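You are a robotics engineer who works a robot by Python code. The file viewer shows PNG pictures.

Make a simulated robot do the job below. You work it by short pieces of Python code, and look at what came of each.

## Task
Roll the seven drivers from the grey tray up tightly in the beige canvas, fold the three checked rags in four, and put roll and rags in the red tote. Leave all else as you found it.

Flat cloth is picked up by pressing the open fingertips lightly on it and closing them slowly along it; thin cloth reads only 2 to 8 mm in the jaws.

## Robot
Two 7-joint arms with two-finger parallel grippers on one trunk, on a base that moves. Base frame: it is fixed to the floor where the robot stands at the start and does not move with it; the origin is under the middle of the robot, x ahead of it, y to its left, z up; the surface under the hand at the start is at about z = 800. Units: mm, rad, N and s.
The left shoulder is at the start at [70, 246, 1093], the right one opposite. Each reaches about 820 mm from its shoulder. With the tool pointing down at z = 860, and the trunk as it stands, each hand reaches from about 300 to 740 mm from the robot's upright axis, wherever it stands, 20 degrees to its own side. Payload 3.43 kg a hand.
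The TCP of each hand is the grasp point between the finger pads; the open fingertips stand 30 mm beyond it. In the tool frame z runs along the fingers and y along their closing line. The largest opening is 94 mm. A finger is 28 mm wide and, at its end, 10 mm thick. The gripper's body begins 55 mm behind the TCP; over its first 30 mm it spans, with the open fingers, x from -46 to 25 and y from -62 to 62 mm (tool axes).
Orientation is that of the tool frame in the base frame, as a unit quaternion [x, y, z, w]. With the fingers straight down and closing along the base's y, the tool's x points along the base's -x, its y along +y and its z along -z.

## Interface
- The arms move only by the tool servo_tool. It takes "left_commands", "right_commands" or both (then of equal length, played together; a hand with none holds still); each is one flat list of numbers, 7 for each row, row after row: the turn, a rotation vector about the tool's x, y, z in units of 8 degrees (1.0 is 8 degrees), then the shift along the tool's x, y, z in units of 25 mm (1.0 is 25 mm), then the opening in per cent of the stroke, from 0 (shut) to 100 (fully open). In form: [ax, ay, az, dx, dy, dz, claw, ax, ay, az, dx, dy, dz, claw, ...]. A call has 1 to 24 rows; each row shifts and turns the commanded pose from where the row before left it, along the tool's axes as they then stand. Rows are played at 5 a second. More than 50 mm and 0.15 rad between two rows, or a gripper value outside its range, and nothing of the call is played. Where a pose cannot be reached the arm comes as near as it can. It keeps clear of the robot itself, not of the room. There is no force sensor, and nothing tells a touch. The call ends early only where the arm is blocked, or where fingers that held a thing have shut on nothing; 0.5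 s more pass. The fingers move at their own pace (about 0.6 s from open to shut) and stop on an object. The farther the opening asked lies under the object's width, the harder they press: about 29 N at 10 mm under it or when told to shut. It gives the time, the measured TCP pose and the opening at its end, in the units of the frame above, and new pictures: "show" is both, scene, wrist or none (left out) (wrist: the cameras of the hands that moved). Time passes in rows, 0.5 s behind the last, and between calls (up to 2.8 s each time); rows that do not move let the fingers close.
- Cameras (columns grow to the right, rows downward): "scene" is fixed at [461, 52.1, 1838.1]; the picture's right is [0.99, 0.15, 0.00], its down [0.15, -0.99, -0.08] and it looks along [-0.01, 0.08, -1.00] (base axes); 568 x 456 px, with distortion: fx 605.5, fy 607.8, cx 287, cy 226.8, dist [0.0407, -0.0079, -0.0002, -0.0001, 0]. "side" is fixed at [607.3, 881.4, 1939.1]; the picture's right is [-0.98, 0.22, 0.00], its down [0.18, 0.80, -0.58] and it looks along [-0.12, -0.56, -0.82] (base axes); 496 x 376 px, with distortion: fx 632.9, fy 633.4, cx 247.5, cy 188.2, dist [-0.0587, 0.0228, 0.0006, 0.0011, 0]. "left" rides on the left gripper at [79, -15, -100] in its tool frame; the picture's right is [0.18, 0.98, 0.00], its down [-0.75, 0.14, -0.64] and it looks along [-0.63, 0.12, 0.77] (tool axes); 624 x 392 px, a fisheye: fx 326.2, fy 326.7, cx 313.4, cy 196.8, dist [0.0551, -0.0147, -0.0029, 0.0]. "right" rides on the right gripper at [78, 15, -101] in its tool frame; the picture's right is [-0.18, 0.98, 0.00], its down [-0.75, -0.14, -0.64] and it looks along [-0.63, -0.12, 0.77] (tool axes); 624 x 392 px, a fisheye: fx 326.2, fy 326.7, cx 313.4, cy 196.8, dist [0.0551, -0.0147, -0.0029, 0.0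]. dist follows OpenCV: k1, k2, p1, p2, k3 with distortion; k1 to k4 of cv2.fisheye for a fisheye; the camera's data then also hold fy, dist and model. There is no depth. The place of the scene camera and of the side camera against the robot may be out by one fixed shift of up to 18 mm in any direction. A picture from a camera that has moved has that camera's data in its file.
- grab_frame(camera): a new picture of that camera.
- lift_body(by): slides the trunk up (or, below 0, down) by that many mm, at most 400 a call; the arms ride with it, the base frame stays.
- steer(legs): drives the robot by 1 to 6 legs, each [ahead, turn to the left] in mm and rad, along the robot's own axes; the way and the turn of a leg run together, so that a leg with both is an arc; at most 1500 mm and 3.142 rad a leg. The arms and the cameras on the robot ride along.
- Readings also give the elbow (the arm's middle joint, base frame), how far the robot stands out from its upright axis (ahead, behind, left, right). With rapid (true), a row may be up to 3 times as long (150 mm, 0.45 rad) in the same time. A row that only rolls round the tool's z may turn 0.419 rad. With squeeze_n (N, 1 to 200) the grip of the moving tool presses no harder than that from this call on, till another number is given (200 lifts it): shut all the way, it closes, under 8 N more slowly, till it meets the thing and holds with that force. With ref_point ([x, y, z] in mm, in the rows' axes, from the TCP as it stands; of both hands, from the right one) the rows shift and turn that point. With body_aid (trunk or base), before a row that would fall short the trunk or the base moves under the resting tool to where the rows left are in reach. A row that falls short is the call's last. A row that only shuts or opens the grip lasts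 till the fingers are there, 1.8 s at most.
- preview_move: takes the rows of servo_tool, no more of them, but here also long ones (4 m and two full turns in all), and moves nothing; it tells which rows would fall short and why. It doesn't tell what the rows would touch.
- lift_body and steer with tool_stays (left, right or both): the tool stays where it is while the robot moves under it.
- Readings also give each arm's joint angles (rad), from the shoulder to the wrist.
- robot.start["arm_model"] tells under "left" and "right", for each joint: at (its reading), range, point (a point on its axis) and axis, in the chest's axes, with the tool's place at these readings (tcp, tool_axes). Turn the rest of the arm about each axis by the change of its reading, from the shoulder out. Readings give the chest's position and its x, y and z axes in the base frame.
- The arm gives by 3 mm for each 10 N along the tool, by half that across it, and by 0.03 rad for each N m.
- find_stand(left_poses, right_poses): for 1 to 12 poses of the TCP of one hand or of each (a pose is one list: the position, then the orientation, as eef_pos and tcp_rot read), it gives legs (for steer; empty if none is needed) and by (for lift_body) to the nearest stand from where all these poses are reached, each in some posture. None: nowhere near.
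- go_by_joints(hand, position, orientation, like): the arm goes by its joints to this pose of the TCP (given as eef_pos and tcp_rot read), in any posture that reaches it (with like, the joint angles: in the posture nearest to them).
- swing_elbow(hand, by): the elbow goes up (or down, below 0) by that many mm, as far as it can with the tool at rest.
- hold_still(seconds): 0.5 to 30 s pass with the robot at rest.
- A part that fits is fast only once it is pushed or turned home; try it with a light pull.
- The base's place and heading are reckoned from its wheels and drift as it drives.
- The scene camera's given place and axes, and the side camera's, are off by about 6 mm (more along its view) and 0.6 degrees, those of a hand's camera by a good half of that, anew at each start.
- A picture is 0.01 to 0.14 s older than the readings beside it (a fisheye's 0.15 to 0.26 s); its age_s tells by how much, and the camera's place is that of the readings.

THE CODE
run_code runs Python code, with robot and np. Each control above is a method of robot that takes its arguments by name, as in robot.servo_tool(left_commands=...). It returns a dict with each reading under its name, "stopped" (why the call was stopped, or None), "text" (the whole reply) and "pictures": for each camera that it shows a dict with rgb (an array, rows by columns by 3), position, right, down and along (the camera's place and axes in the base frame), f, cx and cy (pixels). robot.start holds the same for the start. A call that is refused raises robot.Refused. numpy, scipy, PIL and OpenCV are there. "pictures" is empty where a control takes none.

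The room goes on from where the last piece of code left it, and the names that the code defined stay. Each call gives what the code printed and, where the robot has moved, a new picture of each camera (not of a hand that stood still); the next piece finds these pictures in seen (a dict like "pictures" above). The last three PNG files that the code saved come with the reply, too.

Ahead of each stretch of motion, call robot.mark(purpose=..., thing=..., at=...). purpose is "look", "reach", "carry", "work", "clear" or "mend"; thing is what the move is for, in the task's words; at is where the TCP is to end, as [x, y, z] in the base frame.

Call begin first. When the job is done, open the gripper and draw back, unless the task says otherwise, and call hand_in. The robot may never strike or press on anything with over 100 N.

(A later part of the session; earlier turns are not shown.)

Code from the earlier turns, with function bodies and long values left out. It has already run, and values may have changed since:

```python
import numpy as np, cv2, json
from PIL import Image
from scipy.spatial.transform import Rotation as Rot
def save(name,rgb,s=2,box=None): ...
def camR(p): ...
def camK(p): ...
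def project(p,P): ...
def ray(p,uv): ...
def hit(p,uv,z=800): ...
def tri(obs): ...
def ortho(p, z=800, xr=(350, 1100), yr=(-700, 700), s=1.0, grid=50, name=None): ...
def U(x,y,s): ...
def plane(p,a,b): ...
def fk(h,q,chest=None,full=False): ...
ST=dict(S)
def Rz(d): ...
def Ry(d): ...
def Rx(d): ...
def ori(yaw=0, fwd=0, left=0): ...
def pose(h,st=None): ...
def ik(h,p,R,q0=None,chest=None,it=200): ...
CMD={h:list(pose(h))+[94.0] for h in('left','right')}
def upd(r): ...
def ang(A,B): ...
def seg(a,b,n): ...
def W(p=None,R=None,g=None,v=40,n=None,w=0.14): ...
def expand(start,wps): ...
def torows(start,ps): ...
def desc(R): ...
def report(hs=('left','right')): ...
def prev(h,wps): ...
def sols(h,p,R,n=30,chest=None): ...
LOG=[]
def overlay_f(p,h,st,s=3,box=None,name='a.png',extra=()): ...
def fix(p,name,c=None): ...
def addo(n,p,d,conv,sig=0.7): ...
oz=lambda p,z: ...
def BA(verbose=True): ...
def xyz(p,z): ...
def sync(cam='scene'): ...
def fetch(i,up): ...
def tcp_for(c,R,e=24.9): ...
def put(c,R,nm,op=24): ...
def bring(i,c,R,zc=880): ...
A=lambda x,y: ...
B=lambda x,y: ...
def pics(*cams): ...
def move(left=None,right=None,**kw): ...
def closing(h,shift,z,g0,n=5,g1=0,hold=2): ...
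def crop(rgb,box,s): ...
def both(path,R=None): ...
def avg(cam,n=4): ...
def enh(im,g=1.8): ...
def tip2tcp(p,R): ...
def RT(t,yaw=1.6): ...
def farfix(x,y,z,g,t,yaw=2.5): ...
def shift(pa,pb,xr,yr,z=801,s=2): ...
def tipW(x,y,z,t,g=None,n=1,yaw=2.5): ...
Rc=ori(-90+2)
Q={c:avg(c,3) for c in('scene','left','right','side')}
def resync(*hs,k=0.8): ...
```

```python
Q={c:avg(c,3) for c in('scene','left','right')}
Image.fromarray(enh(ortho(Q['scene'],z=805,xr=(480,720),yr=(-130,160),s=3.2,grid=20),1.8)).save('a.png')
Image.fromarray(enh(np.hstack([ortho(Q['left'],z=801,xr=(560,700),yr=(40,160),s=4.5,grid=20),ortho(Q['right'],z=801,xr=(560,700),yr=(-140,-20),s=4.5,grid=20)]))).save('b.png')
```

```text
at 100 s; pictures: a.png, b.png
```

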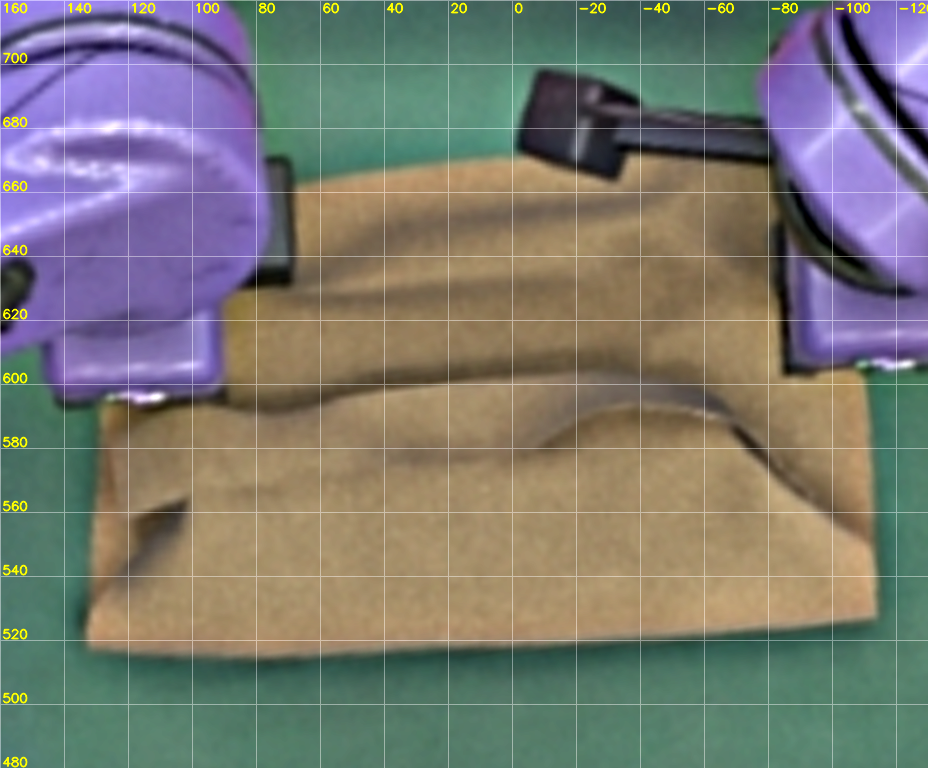

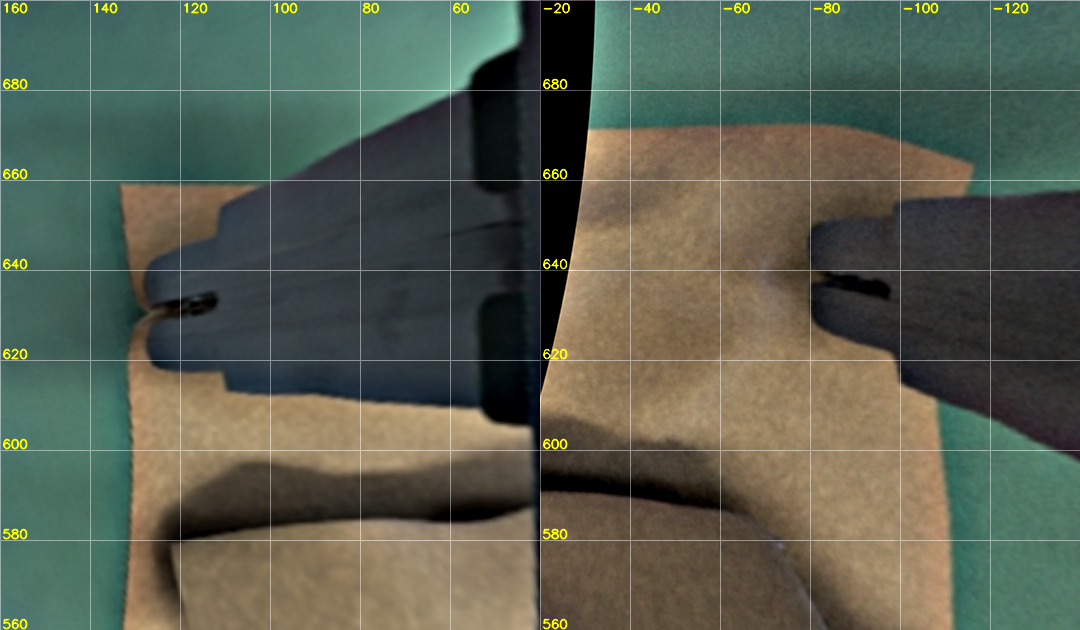

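```python
R0=ori(2)
print(prev('left',[W([650,113,850],Rc),W([680,102,848],R0)]),prev('right',[W([660,-94,850],Rc),W([690,-81,848],R0)]))
robot.mark(purpose='mend',thing='far edge of the beige canvas, pinch at the very edge',at=[680,102,848])
move(left=closing('left',[14,0,0],830,0,3,g1=30,hold=0)+[W([645,113,842],n=1),W([678,104,848],R0,44)],
     right=closing('right',[14,0,0],830,0,3,g1=30,hold=0)+[W([655,-94,842],n=1),W([686,-83,848],R0,44)])
Q={c:avg(c,3) for c in('scene','left','right')}
Image.fromarray(enh(np.hstack([ortho(Q['left'],z=801,xr=(580,730),yr=(20,160),s=4.5,grid=20),ortho(Q['right'],z=801,xr=(580,730),yr=(-140,0),s=4.5,grid=20)]))).save('b.png')
```

```text
every row is in reach every row is in reach
rows 16 t 103.6
left pos [677.9 104.9 848.1] err [-0.1  0.9  0.1] angerr 0.005 gap 43.2 q [2.086, 0.26, 0.703, 1.541, -0.623, -1.136, 1.197] elbow [471.0, 302.0, 1213.0]
right pos [687.6 -82.7 847.9] err [ 1.6  0.3 -0.1] angerr 0.002 gap 42.7 q [1.97, 0.276, 0.855, 1.459, 1.735, 1.258, -2.616] elbow [482.0, -303.0, 1186.0]
at 104 s; pictures: scene, right, left, side, b.png
```

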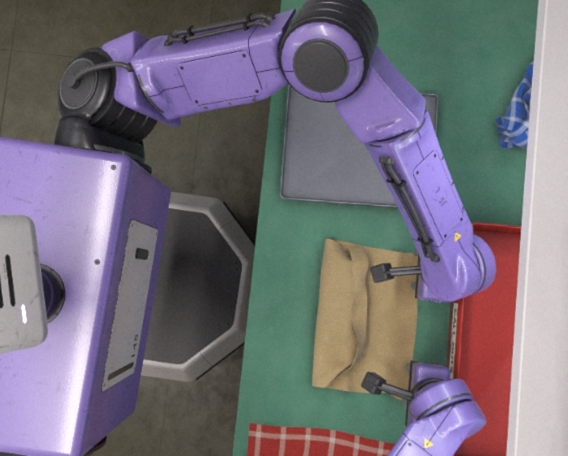

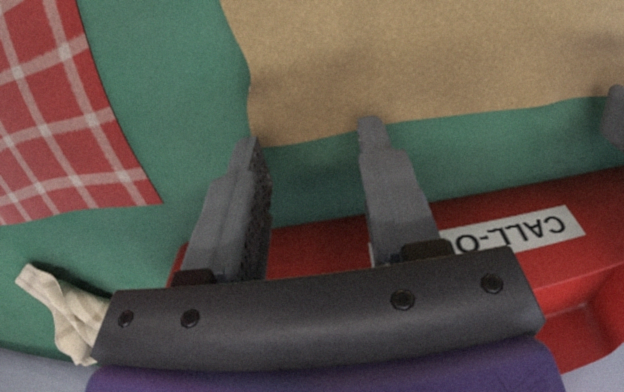

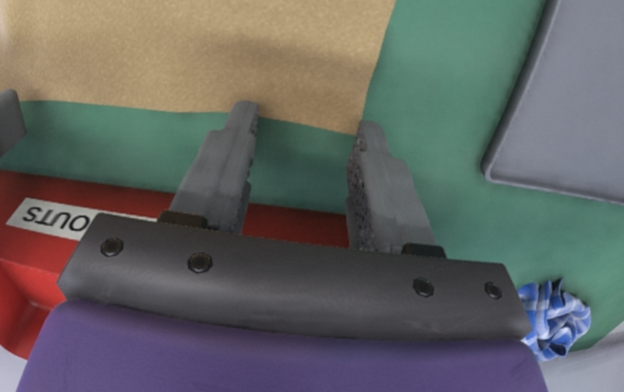

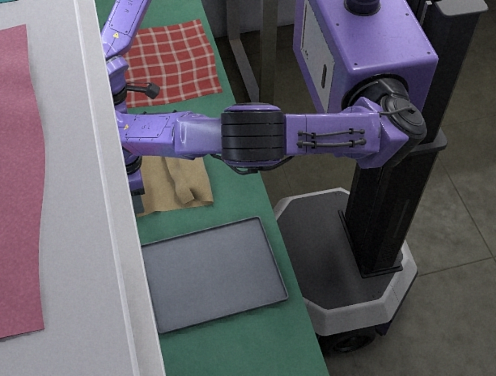

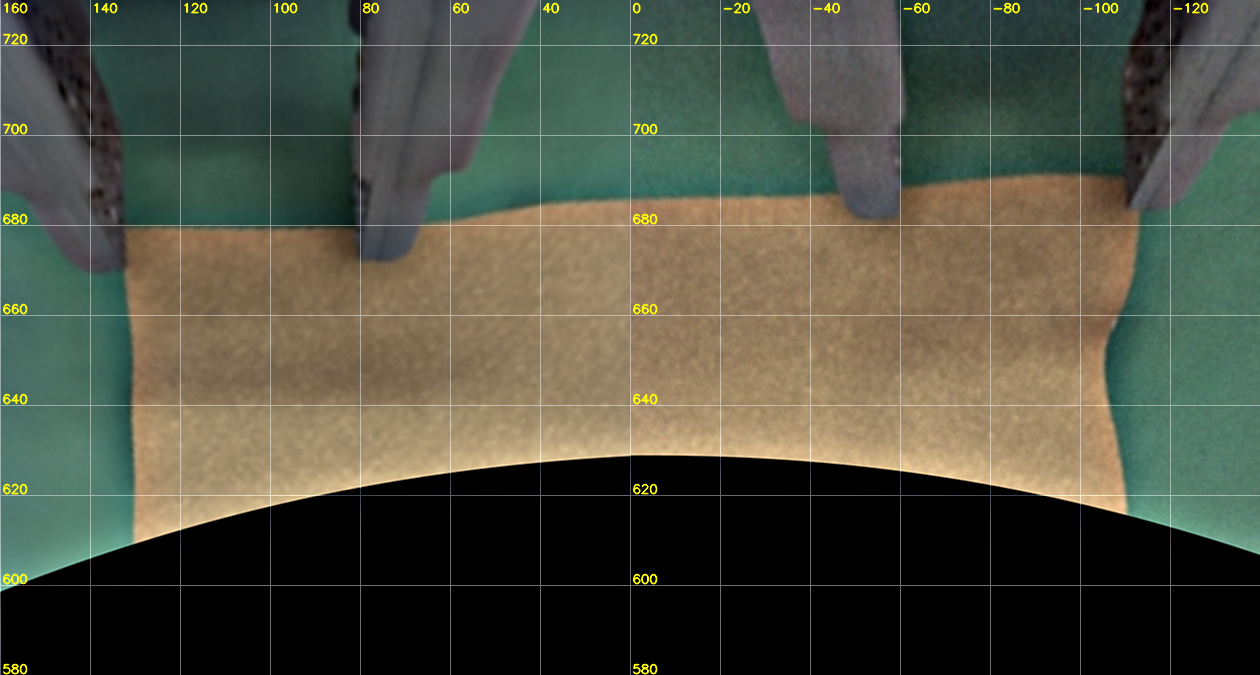

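```python
resync('left','right')
robot.mark(purpose='work',thing='pinch the far edge of the beige canvas',at=[681.5,92,831])
move(left=[W([681.5,102,837],R0,n=1),W([681.5,102,831.5],n=1),W([681.5,102,829.8],n=1),W(n=1)],right=[W([691.5,-83,837],R0,n=1),W([691.5,-83,831.5],n=1),W([691.5,-83,829.8],n=1),W(n=1)])
move(left=closing('left',[0,-10,0],829.8,43,10),right=closing('right',[0,10,0],829.8,43,10))
Q={c:avg(c,2) for c in('left','right')}
Image.fromarray(enh(np.hstack([ortho(Q['left'],z=801,xr=(610,730),yr=(20,160),s=4.5,grid=20),ortho(Q['right'],z=801,xr=(610,730),yr=(-140,0),s=4.5,grid=20)]))).save('b.png')
```

```text
rows 4 t 104.6
left pos [681.6 102.4 830.7] err [0.1 0.4 0.9] angerr 0.005 gap 43.4 q [2.033, 0.25, 0.712, 1.506, -0.656, -1.122, 1.197] elbow [477.0, 299.0, 1200.0]
right pos [691.5 -82.9 831. ] err [0.  0.1 1.2] angerr 0.004 gap 42.7 q [1.93, 0.262, 0.848, 1.426, 1.726, 1.236, -2.615] elbow [486.0, -300.0, 1174.0]
rows 12 t 107.1
left pos [681.7  90.3 830.7] err [ 0.2 -1.7  0.9] angerr 0.008 gap 1.9 q [2.026, 0.225, 0.721, 1.491, -0.641, -1.119, 1.204] elbow [479.0, 292.0, 1198.0]
right pos [690.3 -71.6 831. ] err [-1.2  1.4  1.2] angerr 0.006 gap 1.9 q [1.923, 0.237, 0.86, 1.414, 1.728, 1.239, -2.601] elbow [488.0, -293.0, 1173.0]
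at 107 s; pictures: scene, right, left, side, b.png
```

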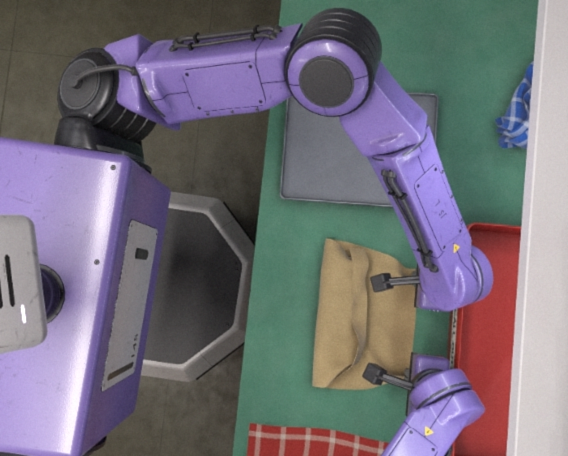

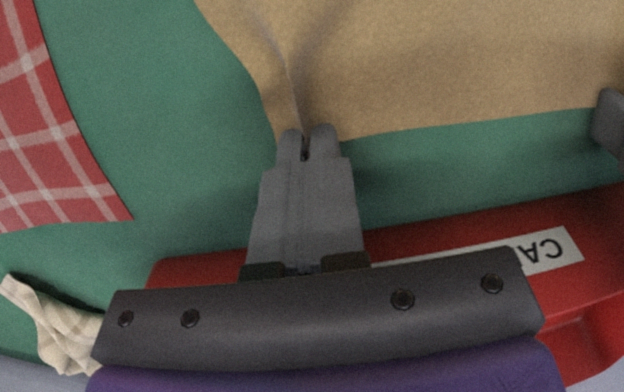

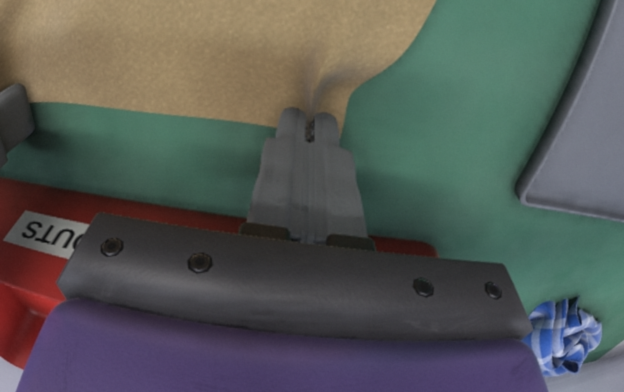

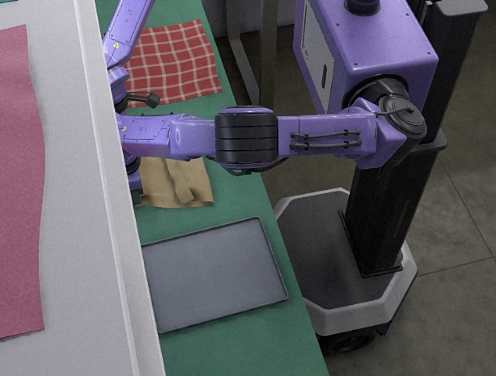

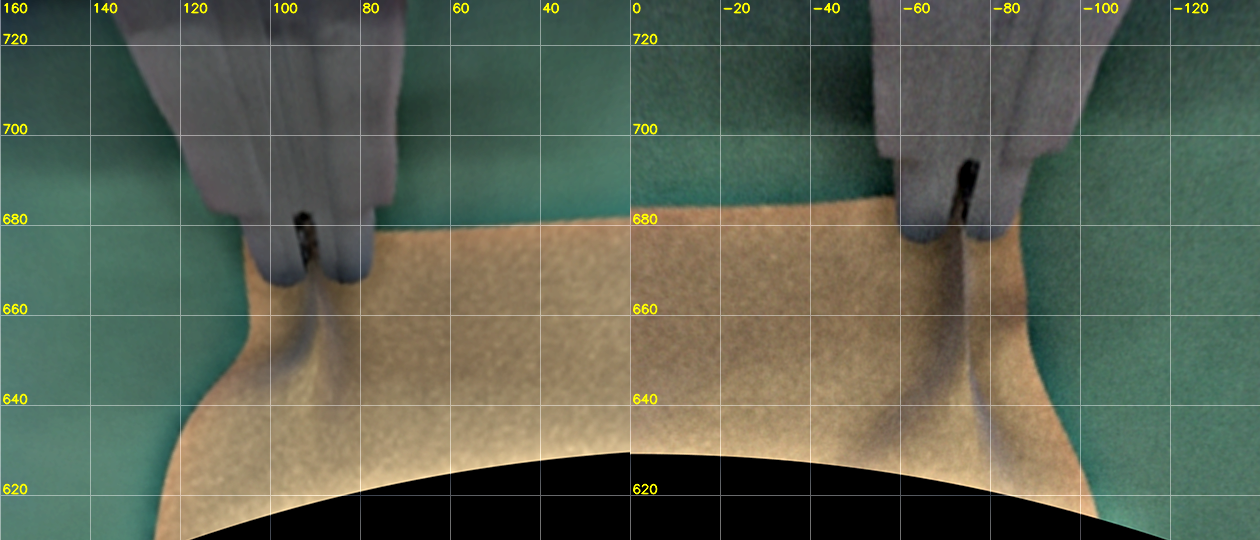

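```python
def RP(t,yaw=2): return Rz(yaw)@ori(0,t)
def two(path,yaw=2,yc=9.5):
    L=[];Rr=[]
    for x,z,t,half,g in path:
        R=RP(t,yaw);d=np.array([-np.sin(np.radians(yaw)),np.cos(np.radians(yaw)),0])*half
        c=np.array([x,yc,z])
        L.append(W(tip2tcp(c+d+[-1,0,0],R),R,g,n=1));Rr.append(W(tip2tcp(c-d+[1,0,0],R),R,g,n=1))
    return dict(left=L,right=Rr)
pp=two([(545,847,22,90,0),(485,828,35,90,0)])
print(prev('left',pp['left']),prev('right',pp['right']))
robot.mark(purpose='work',thing='wrap the far flap of the canvas round the drivers',at=list(pp['left'][0]['p']))
move(**two([(684,809,0,82,0),(678,822,1,84,0),(666,836,3,86,0),(648,846,6,88,0),(624,851,10,89,0),(598,852,14,90,0),(571,851,18,90,0),(546,849,22,90,0)]))
Q={c:avg(c,3) for c in('scene','left','right')}
Image.fromarray(enh(np.hstack([crop(Q['right']['rgb'],(200,0,560,250),2),crop(Q['left']['rgb'],(70,0,430,250),2)]),1.5)).save('b.png')
```

```text
left hand would fall short: row 2 (row 2: joint 4 at its end (1 is at the shoulder); short by 36.0 mm and 0.122 rad; the last pose is in reach with the trunk moved by 100.0 mm; with body_aid the robot looks for a place from which the rows are in reach) right hand would fall short: row 2 (row 2: joint 4 at its end (1 is at the shoulder); short by 20.0 mm and 0.07 rad; the last pose is in reach with the trunk moved by 50.0 mm; with body_aid the robot looks for a place from which the rows are in reach)
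rows 8 t 109.3
left pos [532.6  93.7 877.5] err [ 2.  -5.4  0.7] angerr 0.029 gap 1.9 q [2.655, 0.077, 0.579, 2.368, -1.428, -0.538, 2.087] elbow [369.0, 252.0, 1337.0]
right pos [538.6 -75.  877.9] err [-0.3  5.8  1.1] angerr 0.029 gap 2.1 q [2.365, 0.372, 0.78, 2.323, 1.164, 0.951, -1.562] elbow [421.0, -332.0, 1275.0]
at 110 s; pictures: scene, right, left, side, b.png
```

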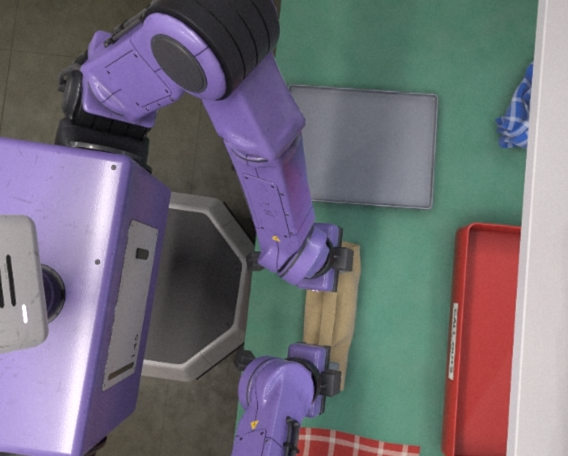

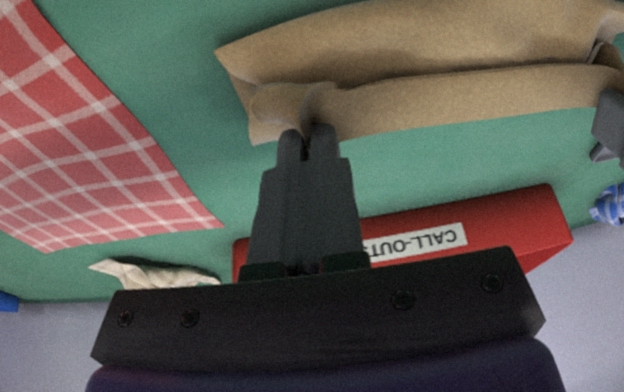

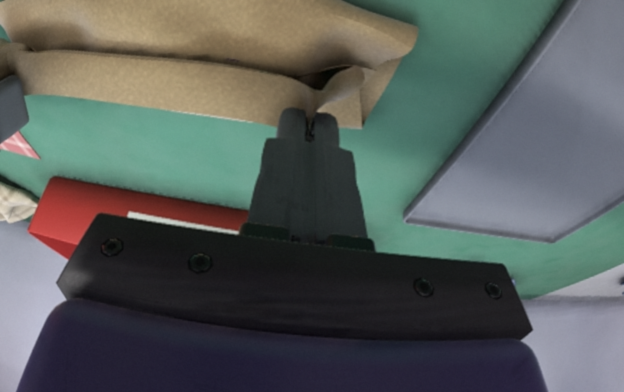

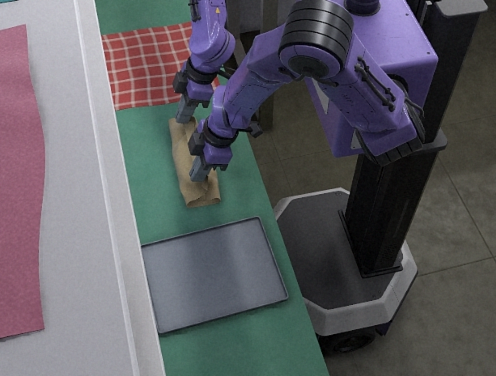

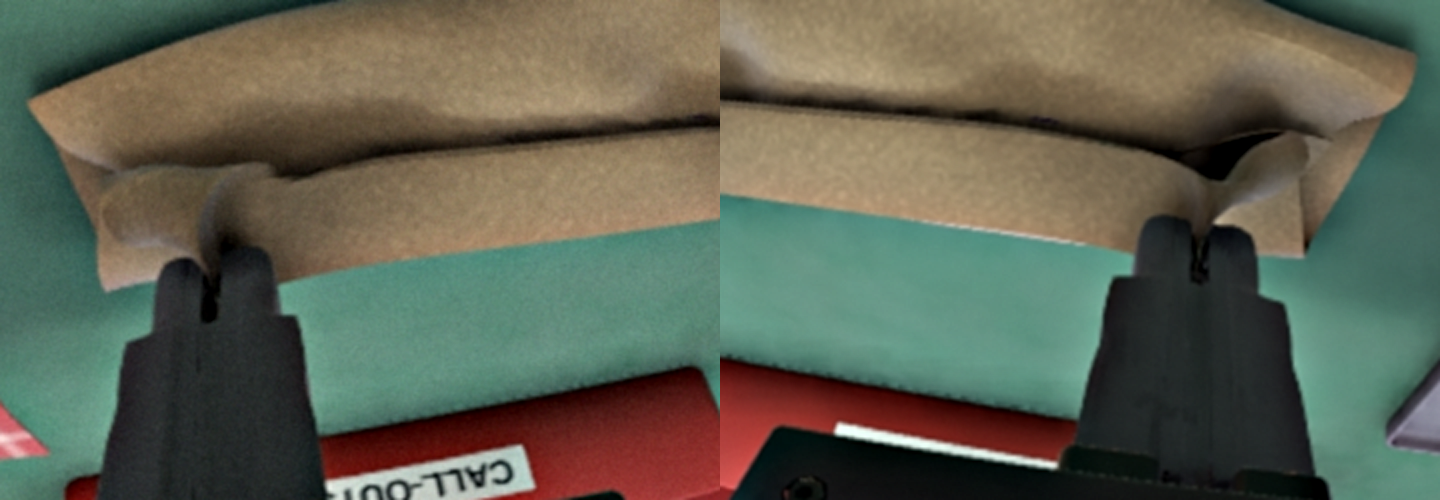

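```python
Image.fromarray(enh(ortho(Q['scene'],z=825,xr=(460,640),yr=(-130,160),s=4,grid=20),2)).save('a.png')
Image.fromarray(enh(ortho(avg('side',3),z=825,xr=(460,640),yr=(-130,160),s=4,grid=20),2)).save('b.png')
print(LOG[-1])
```

```text
t: 109.3
left_eef_pos: [532.6, 93.7, 877.5]
left_tcp_rot: [-0.018, 0.981, -0.011, 0.191]
left_finger_gap: 1.9
left_joint angles: [2.655, 0.077, 0.579, 2.368, -1.428, -0.538, 2.087]
left_elbow: [369.0, 252.0, 1337.0]
right_eef_pos: [538.6, -75.0, 877.9]
right_tcp_rot: [-0.018, 0.981, 0.018, 0.191]
right_finger_gap: 2.1
right_joint angles: [2.365, 0.372, 0.78, 2.323, 1.164, 0.951, -1.562]
right_elbow: [421.0, -332.0, 1275.0]
left joints allow a turn about the tool's z of: [5.061, -1.396]
right joints allow a turn about the tool's z of: [6.283, -1.571]
trunk travel left (down, up): [-673.0, 167.0]
robot x, y, heading: [141.6, -0.8, 0.004]
stands out: [420.0, 270.0, 330.0, 400.0]
chest position: [142.4, 0.3, 1092.2]
chest axes: [[1.0, 0.0001, -0.0006], [-0.0001, 1.0, -0.0002], [0.0006, 0.0002, 1.0]]
at 110 s; pictures: a.png, b.png
```

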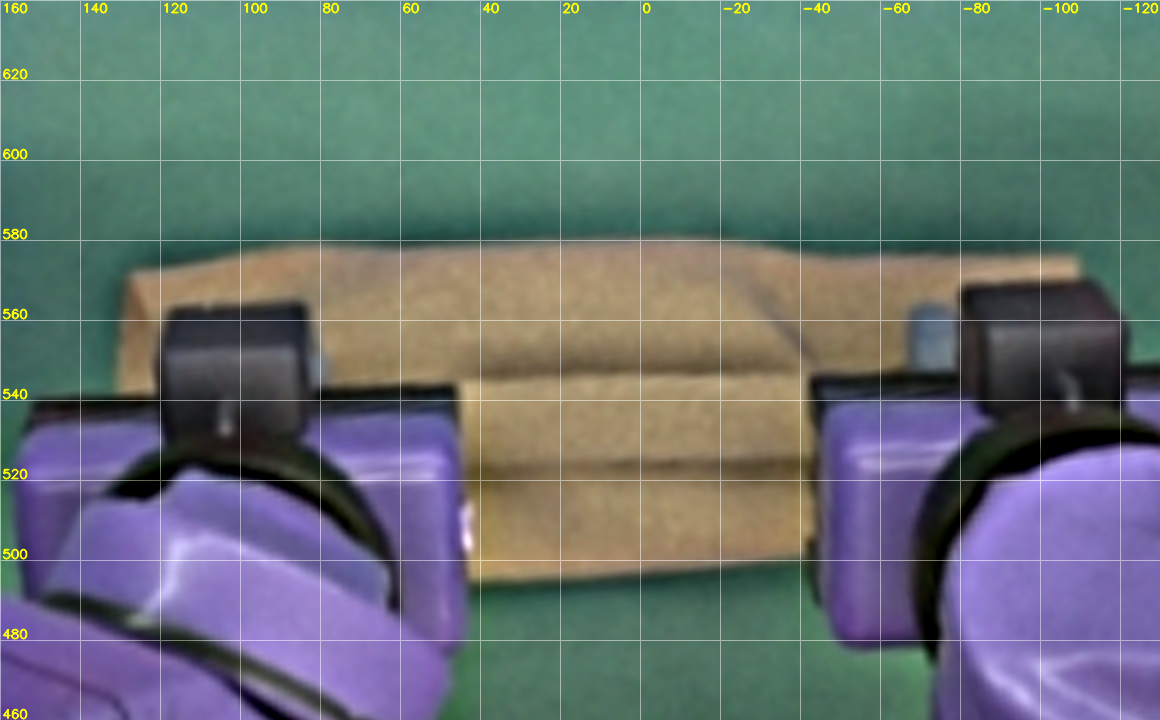

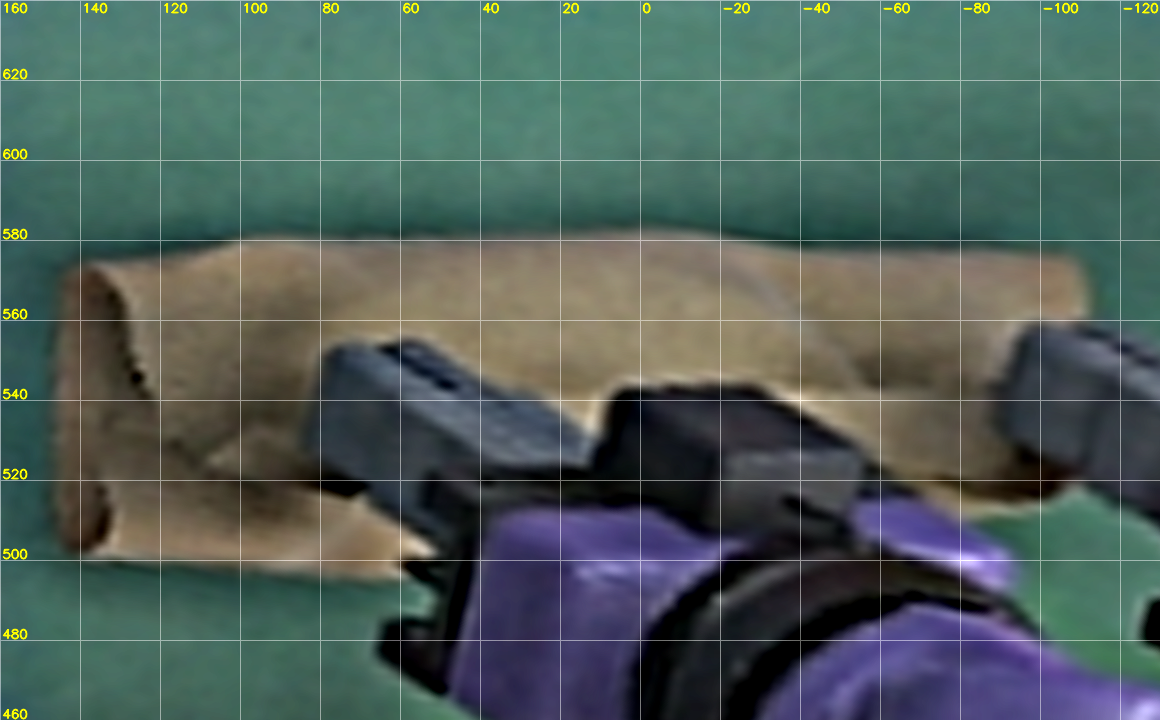

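```python
def grip2tcp(v,R,off=(4,0,18)): return np.array(v,float)-R@np.array(off,float)
def two2(path,yaw=2,yc=9.5):
    # path: x,z of the gripped edge, lean, inward yaw, half distance, gap
    L=[];Rr=[]
    for x,z,t,yi,half,g in path:
        d=np.array([-np.sin(np.radians(yaw)),np.cos(np.radians(yaw)),0])*half;c=np.array([x,yc,z])
        RL=Rz(yaw)@ori(yi,t);RR=Rz(yaw)@ori(-yi,t)
        L.append(W(grip2tcp(c+d,RL),RL,g,n=1));Rr.append(W(grip2tcp(c-d,RR),RR,g,n=1))
    return dict(left=L,right=Rr)
for h in('left','right'): p,R=pose(h);print(p+R@[4,0,18])
pp=two2([(541,866,20,2,85,0),(546,874,16,9,84,0),(552,881,12,16,84,0),(558,887,8,23,84,0),(562,891,5,30,84,0)])
print(prev('left',pp['left']),prev('right',pp['right']))
robot.mark(purpose='mend',thing='straighten the edge of the far flap',at=list(pp['left'][-1]['p']))
move(**pp)
Q={c:avg(c,3) for c in('scene','left','right')}
Image.fromarray(enh(np.hstack([crop(Q['right']['rgb'],(200,0,560,250),2),crop(Q['left']['rgb'],(70,0,430,250),2)]),1.5)).save('b.png')
```

```text
[535.65195204  93.27691834 859.32015977]
[541.63171818 -74.35397453 859.7233299 ]
every row is in reach every row is in reach
rows 8 t 112.1
left pos [561.1  94.2 908.8] err [ 0.2 -1.3 -0.4] angerr 0.012 gap 1.9 q [2.541, 0.262, 0.623, 2.098, -0.637, -0.883, 1.878] elbow [392.0, 304.0, 1313.0]
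right pos [565.9 -74.4 909. ] err [-1.   2.  -0.2] angerr 0.010 gap 1.9 q [2.279, 0.442, 0.888, 2.047, 1.637, 1.178, -1.679] elbow [430.0, -349.0, 1255.0]
at 112 s; pictures: scene, right, left, side, b.png
```

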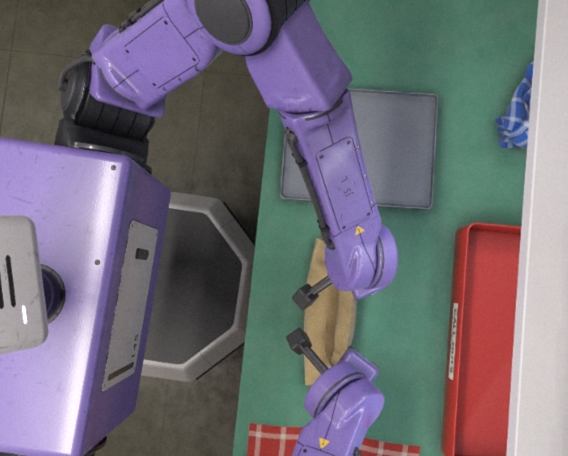

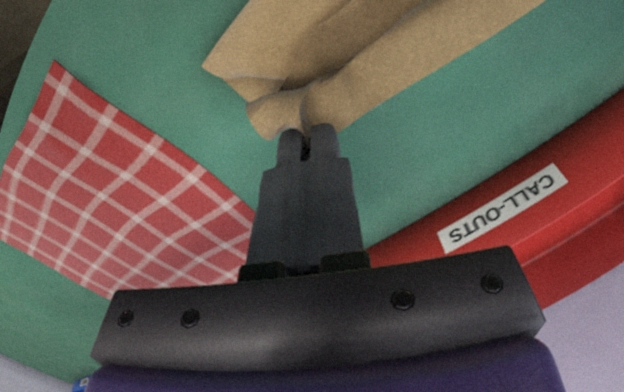

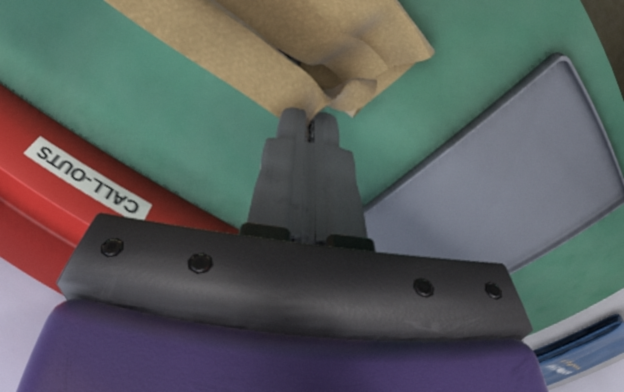

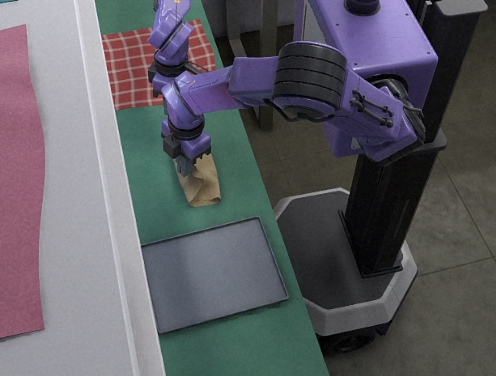

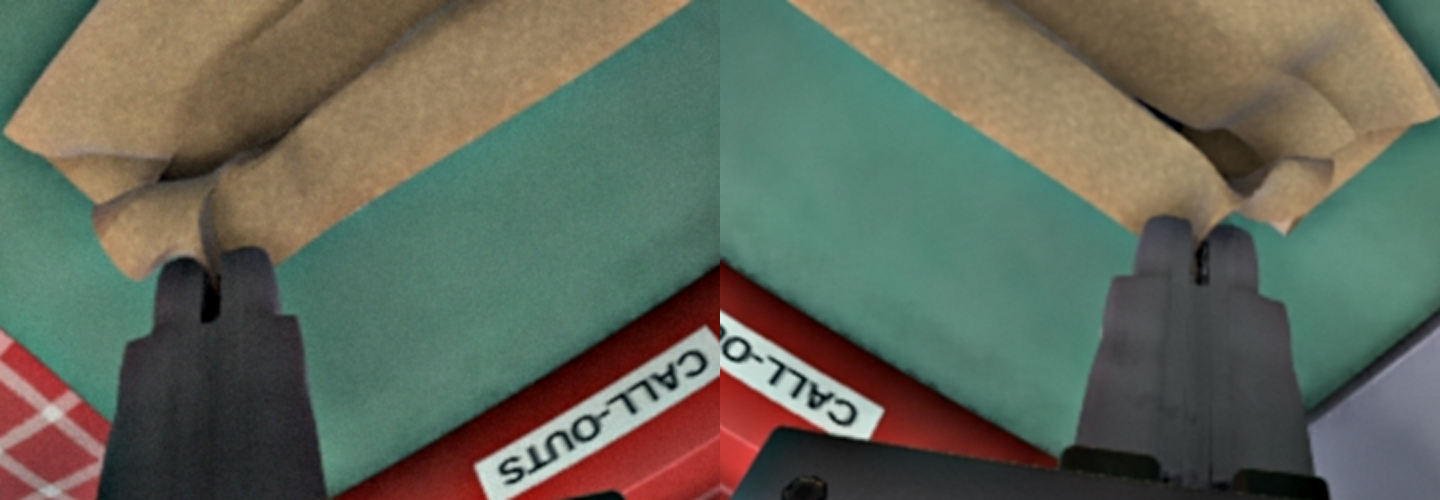

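```python
Q['scene']=avg('scene',6)
Image.fromarray(enh(ortho(Q['scene'],z=875,xr=(460,640),yr=(-130,160),s=4,grid=20),2.2)).save('a.png')
Image.fromarray(enh(np.hstack([ortho(Q['left'],z=870,xr=(480,600),yr=(0,150),s=4.5,grid=20),ortho(Q['right'],z=870,xr=(480,600),yr=(-130,20),s=4.5,grid=20)]),2)).save('b.png')
print(Q['left']['position'],Q['right']['position'])
```

```text
[ 492.79392115   48.45816608 1005.8848399 ] [ 495.03304853  -25.33208846 1000.87147069]
at 112 s; pictures: a.png, b.png
```

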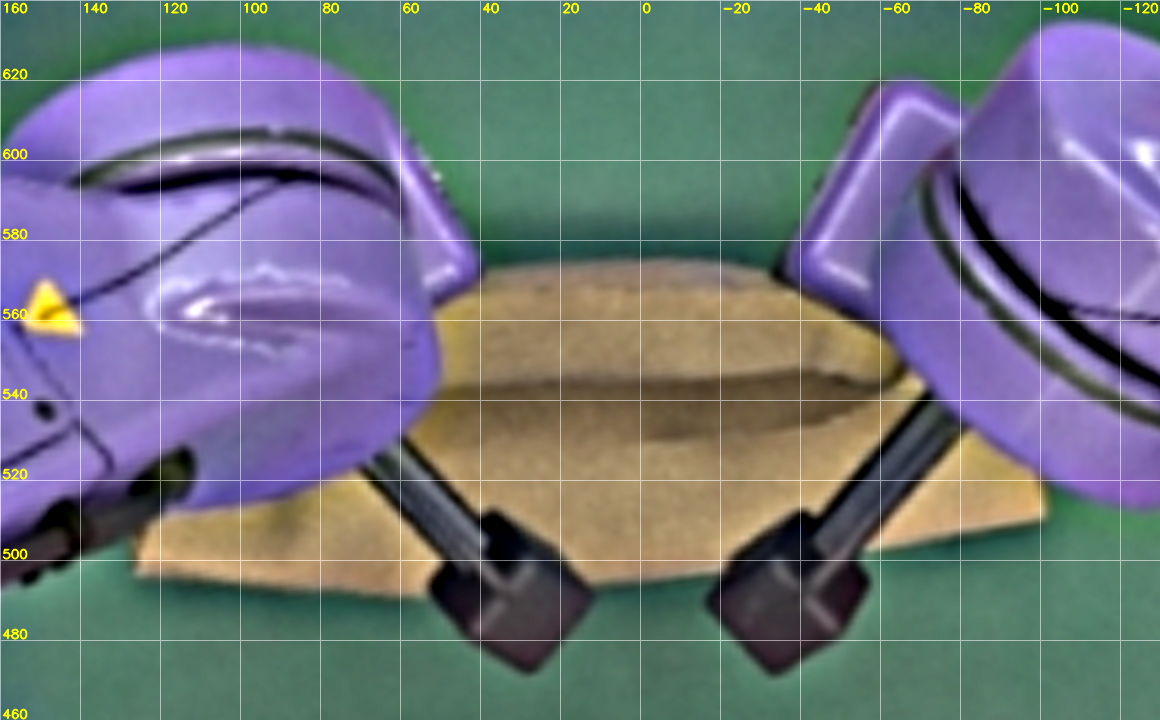

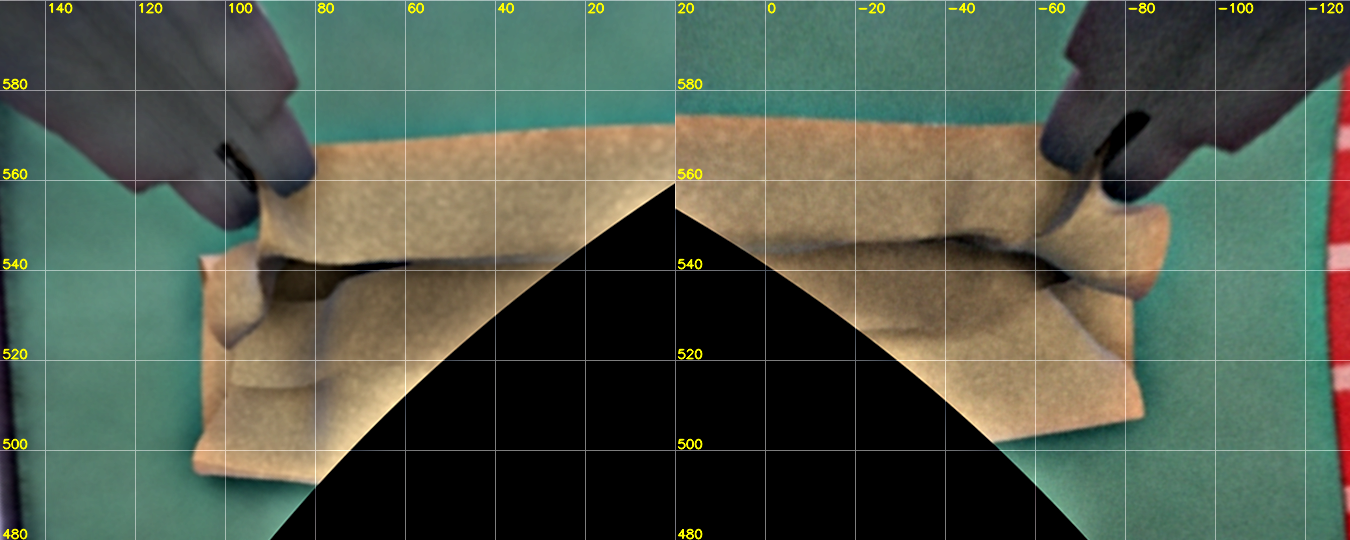

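```python
pp=two2([(564,895,5,30,81.5,0),(567,901,5,30,80,0),(570,907,5,30,79.5,0)])
move(**pp)
Q={c:avg(c,3) for c in('scene','left','right')}
Image.fromarray(enh(ortho(Q['scene'],z=890,xr=(470,620),yr=(-130,160),s=4,grid=20),2.2)).save('a.png')
Image.fromarray(enh(np.hstack([ortho(Q['left'],z=885,xr=(480,600),yr=(0,150),s=4.5,grid=20),ortho(Q['right'],z=885,xr=(480,600),yr=(-130,20),s=4.5,grid=20)]),2)).save('b.png')
```

```text
rows 3 t 113.3
left pos [569.5  91.  924.6] err [ 0.5 -0.  -0.6] angerr 0.006 gap 1.9 q [2.546, 0.272, 0.651, 2.056, -0.593, -0.955, 1.876] elbow [390.0, 307.0, 1314.0]
right pos [573.8 -71.6 925.1] err [-0.9  0.3 -0.1] angerr 0.005 gap 1.9 q [2.297, 0.433, 0.906, 2.009, 1.667, 1.223, -1.728] elbow [428.0, -347.0, 1260.0]
at 113 s; pictures: scene, right, left, side, a.png, b.png
```

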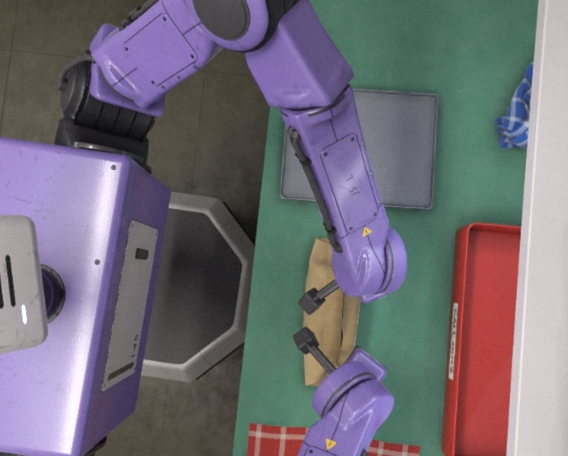

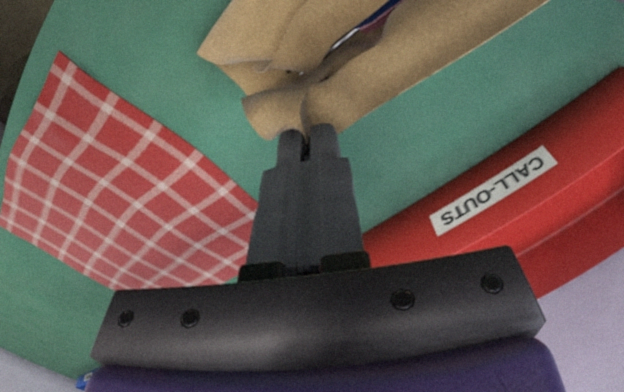

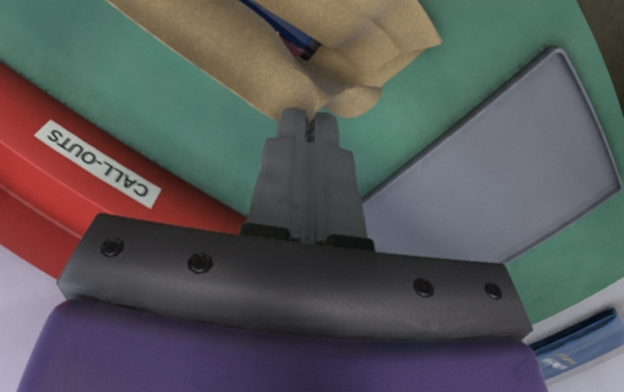

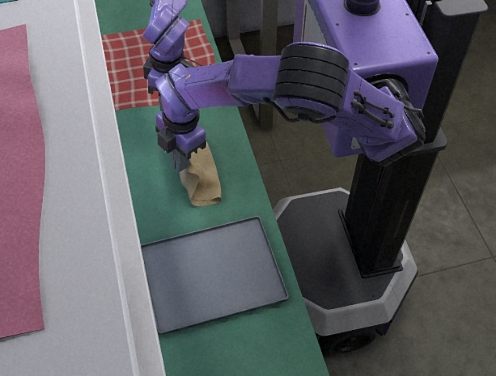

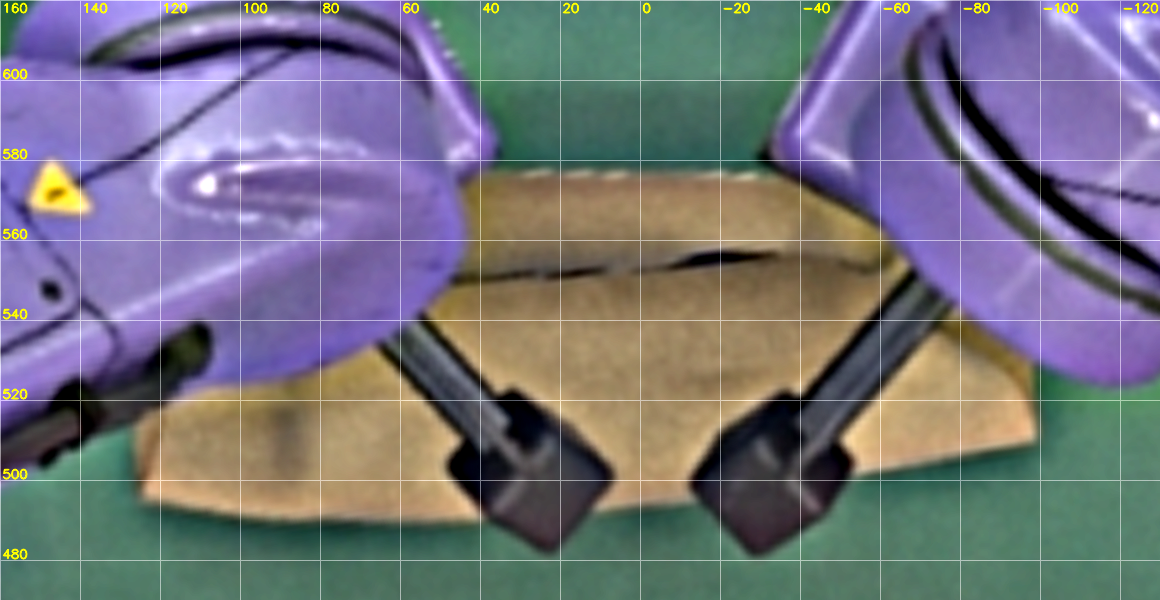

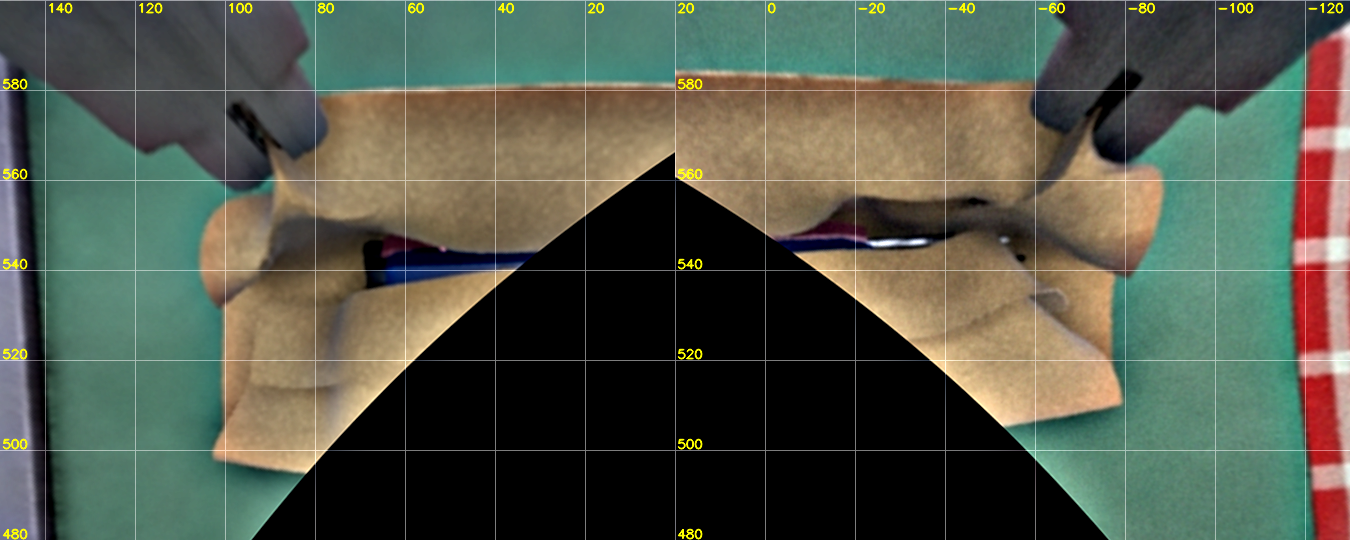

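```python
path=[(568,914,8,26,80,0),(549,917,25,18,80.5,0),(526,909,40,10,81,0),(505,895,54,4,81.5,0),(491,877,64,0,82,0),(484,857,72,0,82,0)]
pp=two2(path)
def simpath(h,wps,chest=None,q=None,show=True):
    q=np.array(ST[h+'_joint angles']) if q is None else q
    a=list(CMD[h])
    for w in wps:
        ps=expand(a,[dict(w,n=None,v=20,w=0.08)])
        for p,R,g in ps: q,e1,e2=ik(h,p,R,q,chest)
        a=ps[-1]
        f=fk(h,q,chest,True)
        if show: print(h,np.round(p),'err %.1f %.3f'%(e1,e2),np.round(q,2),'elbow',np.round(f[2][3]),'wrist',np.round(f[2][5]))
    return q
ch=(np.array(ST['chest position'])+[0,0,160],np.eye(3))
simpath('left',pp['left'],ch);simpath('right',pp['right'],ch)
def quat(R): return [float(x) for x in Rot.from_matrix(R).as_quat()]
r=robot.find_stand(left_poses=[list(map(float,w['p']))+quat(w['R']) for w in pp['left']],right_poses=[list(map(float,w['p']))+quat(w['R']) for w in pp['right']]);print(r['text'])
```

```text
left [566.  91. 932.] err 0.0 0.000 [ 2.27 -0.05  0.44  2.01 -1.05 -0.44  2.02] elbow [ 450.  219. 1417.] wrist [ 540.   90. 1120.]
left [542.  91. 935.] err 0.0 0.001 [ 2.29 -0.09  0.5   2.23 -1.99 -0.67  3.  ] elbow [ 446.  206. 1421.] wrist [ 462.   88. 1107.]
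left [515.  91. 925.] err 0.0 0.000 [ 1.74  0.38  0.77  2.34 -2.14 -1.64  3.  ] elbow [ 488.  333. 1277.] wrist [ 393.   87. 1071.]
left [490.  91. 909.] err 0.0 0.000 [ 1.28  0.5   0.89  2.31 -2.4  -2.16  3.  ] elbow [ 461.  364. 1159.] wrist [ 336.   85. 1020.]
left [474.  91. 888.] err 0.0 0.000 [ 1.05  0.5   0.89  2.21 -2.62 -2.36  3.  ] elbow [ 433.  364. 1105.] wrist [303.  85. 972.]
left [465.  91. 866.] err 0.0 0.000 [ 0.88  0.5   0.92  2.07 -2.84 -2.4   3.  ] elbow [ 404.  363. 1069.] wrist [285.  85. 925.]
right [572. -72. 932.] err 0.1 0.001 [ 2.01  0.27  0.72  1.96  1.36  0.88 -1.4 ] elbow [ 478. -304. 1354.] wrist [ 546.  -73. 1120.]
right [548. -72. 935.] err 0.0 0.000 [ 2.1   0.16  0.65  2.19  0.75  0.93 -0.87] elbow [ 473. -274. 1378.] wrist [ 467.  -75. 1107.]
right [520. -72. 925.] err 0.0 0.000 [ 2.07 -0.06  0.59  2.3   0.3   1.27 -0.62] elbow [ 477. -212. 1368.] wrist [ 398.  -77. 1071.]
right [496. -73. 909.] err 0.0 0.000 [ 1.95 -0.35  0.51  2.29  0.07  1.69 -0.58] elbow [ 470. -133. 1326.] wrist [ 342.  -78. 1021.]
right [479. -73. 888.] err 0.0 0.000 [ 1.7  -0.4   0.42  2.19 -0.2   2.12 -0.83] elbow [ 475. -122. 1260.] wrist [309. -79. 972.]
right [471. -73. 866.] err 0.1 0.000 [ 1.49 -0.4   0.34  2.05 -0.5   2.45 -1.07] elbow [ 472. -124. 1204.] wrist [290. -79. 925.]
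legs: []
by: 100.0
at 113 s; pictures: scene, side
```

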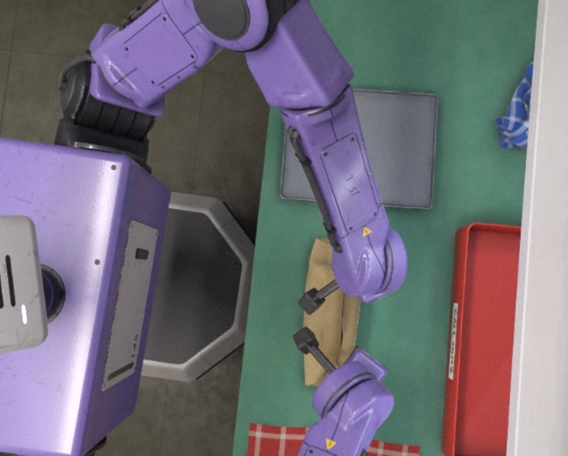

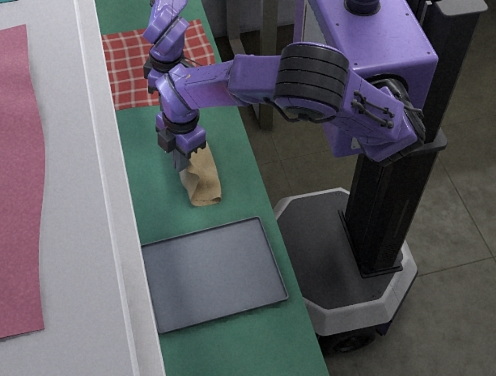

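```python
robot.mark(purpose='work',thing='raise the trunk to wrap the far flap toward me',at=list(pose('left')[0]))
r=robot.lift_body(by=120,tool_stays='both');upd(r);report()
def prevrows(h,wps):
    ps=expand(CMD[h],wps);out=[]
    if len(ps)>24:
        idx=np.unique(np.round(np.linspace(0,len(ps)-1,24)).astype(int));ps=[ps[i] for i in idx]
    return len(ps),robot.preview_move(**{h+'_commands':torows(CMD[h],ps)})['text']
for tmax in(55,65):
    path=[(568,913,8,26,80,0),(550,916,.35*tmax,22,80,0),(528,908,.6*tmax,18,80,0),(508,894,.8*tmax,15,80,0),(494,876,.92*tmax,12,80,0),(487,857,tmax,10,80,0),(470,850,tmax,10,80,0)]
    pp=two2(path);print(tmax,prevrows('left',pp['left']),prevrows('right',pp['right']))
Q={c:avg(c,2) for c in('left','right')}
Image.fromarray(enh(np.hstack([ortho(Q['left'],z=828,xr=(480,620),yr=(0,150),s=4.5,grid=20),ortho(Q['right'],z=828,xr=(480,620),yr=(-130,20),s=4.5,grid=20)]),2)).save('b.png')
```

```text
left pos [569.6  91.  923.6] err [ 0.6 -0.  -1.6] angerr 0.006 gap 1.9 q [2.3, 0.082, 0.513, 2.007, -0.881, -0.611, 1.95] elbow [445.0, 255.0, 1386.0]
right pos [574.5 -71.2 924.2] err [-0.2  0.7 -1. ] angerr 0.005 gap 1.9 q [2.063, 0.319, 0.777, 1.958, 1.489, 0.972, -1.496] elbow [470.0, -317.0, 1326.0]
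55 (10, 'every row is in reach') (10, 'every row is in reach')
65 (12, 'every row is in reach') (12, 'every row is in reach')
at 116 s; pictures: scene, side, b.png
```

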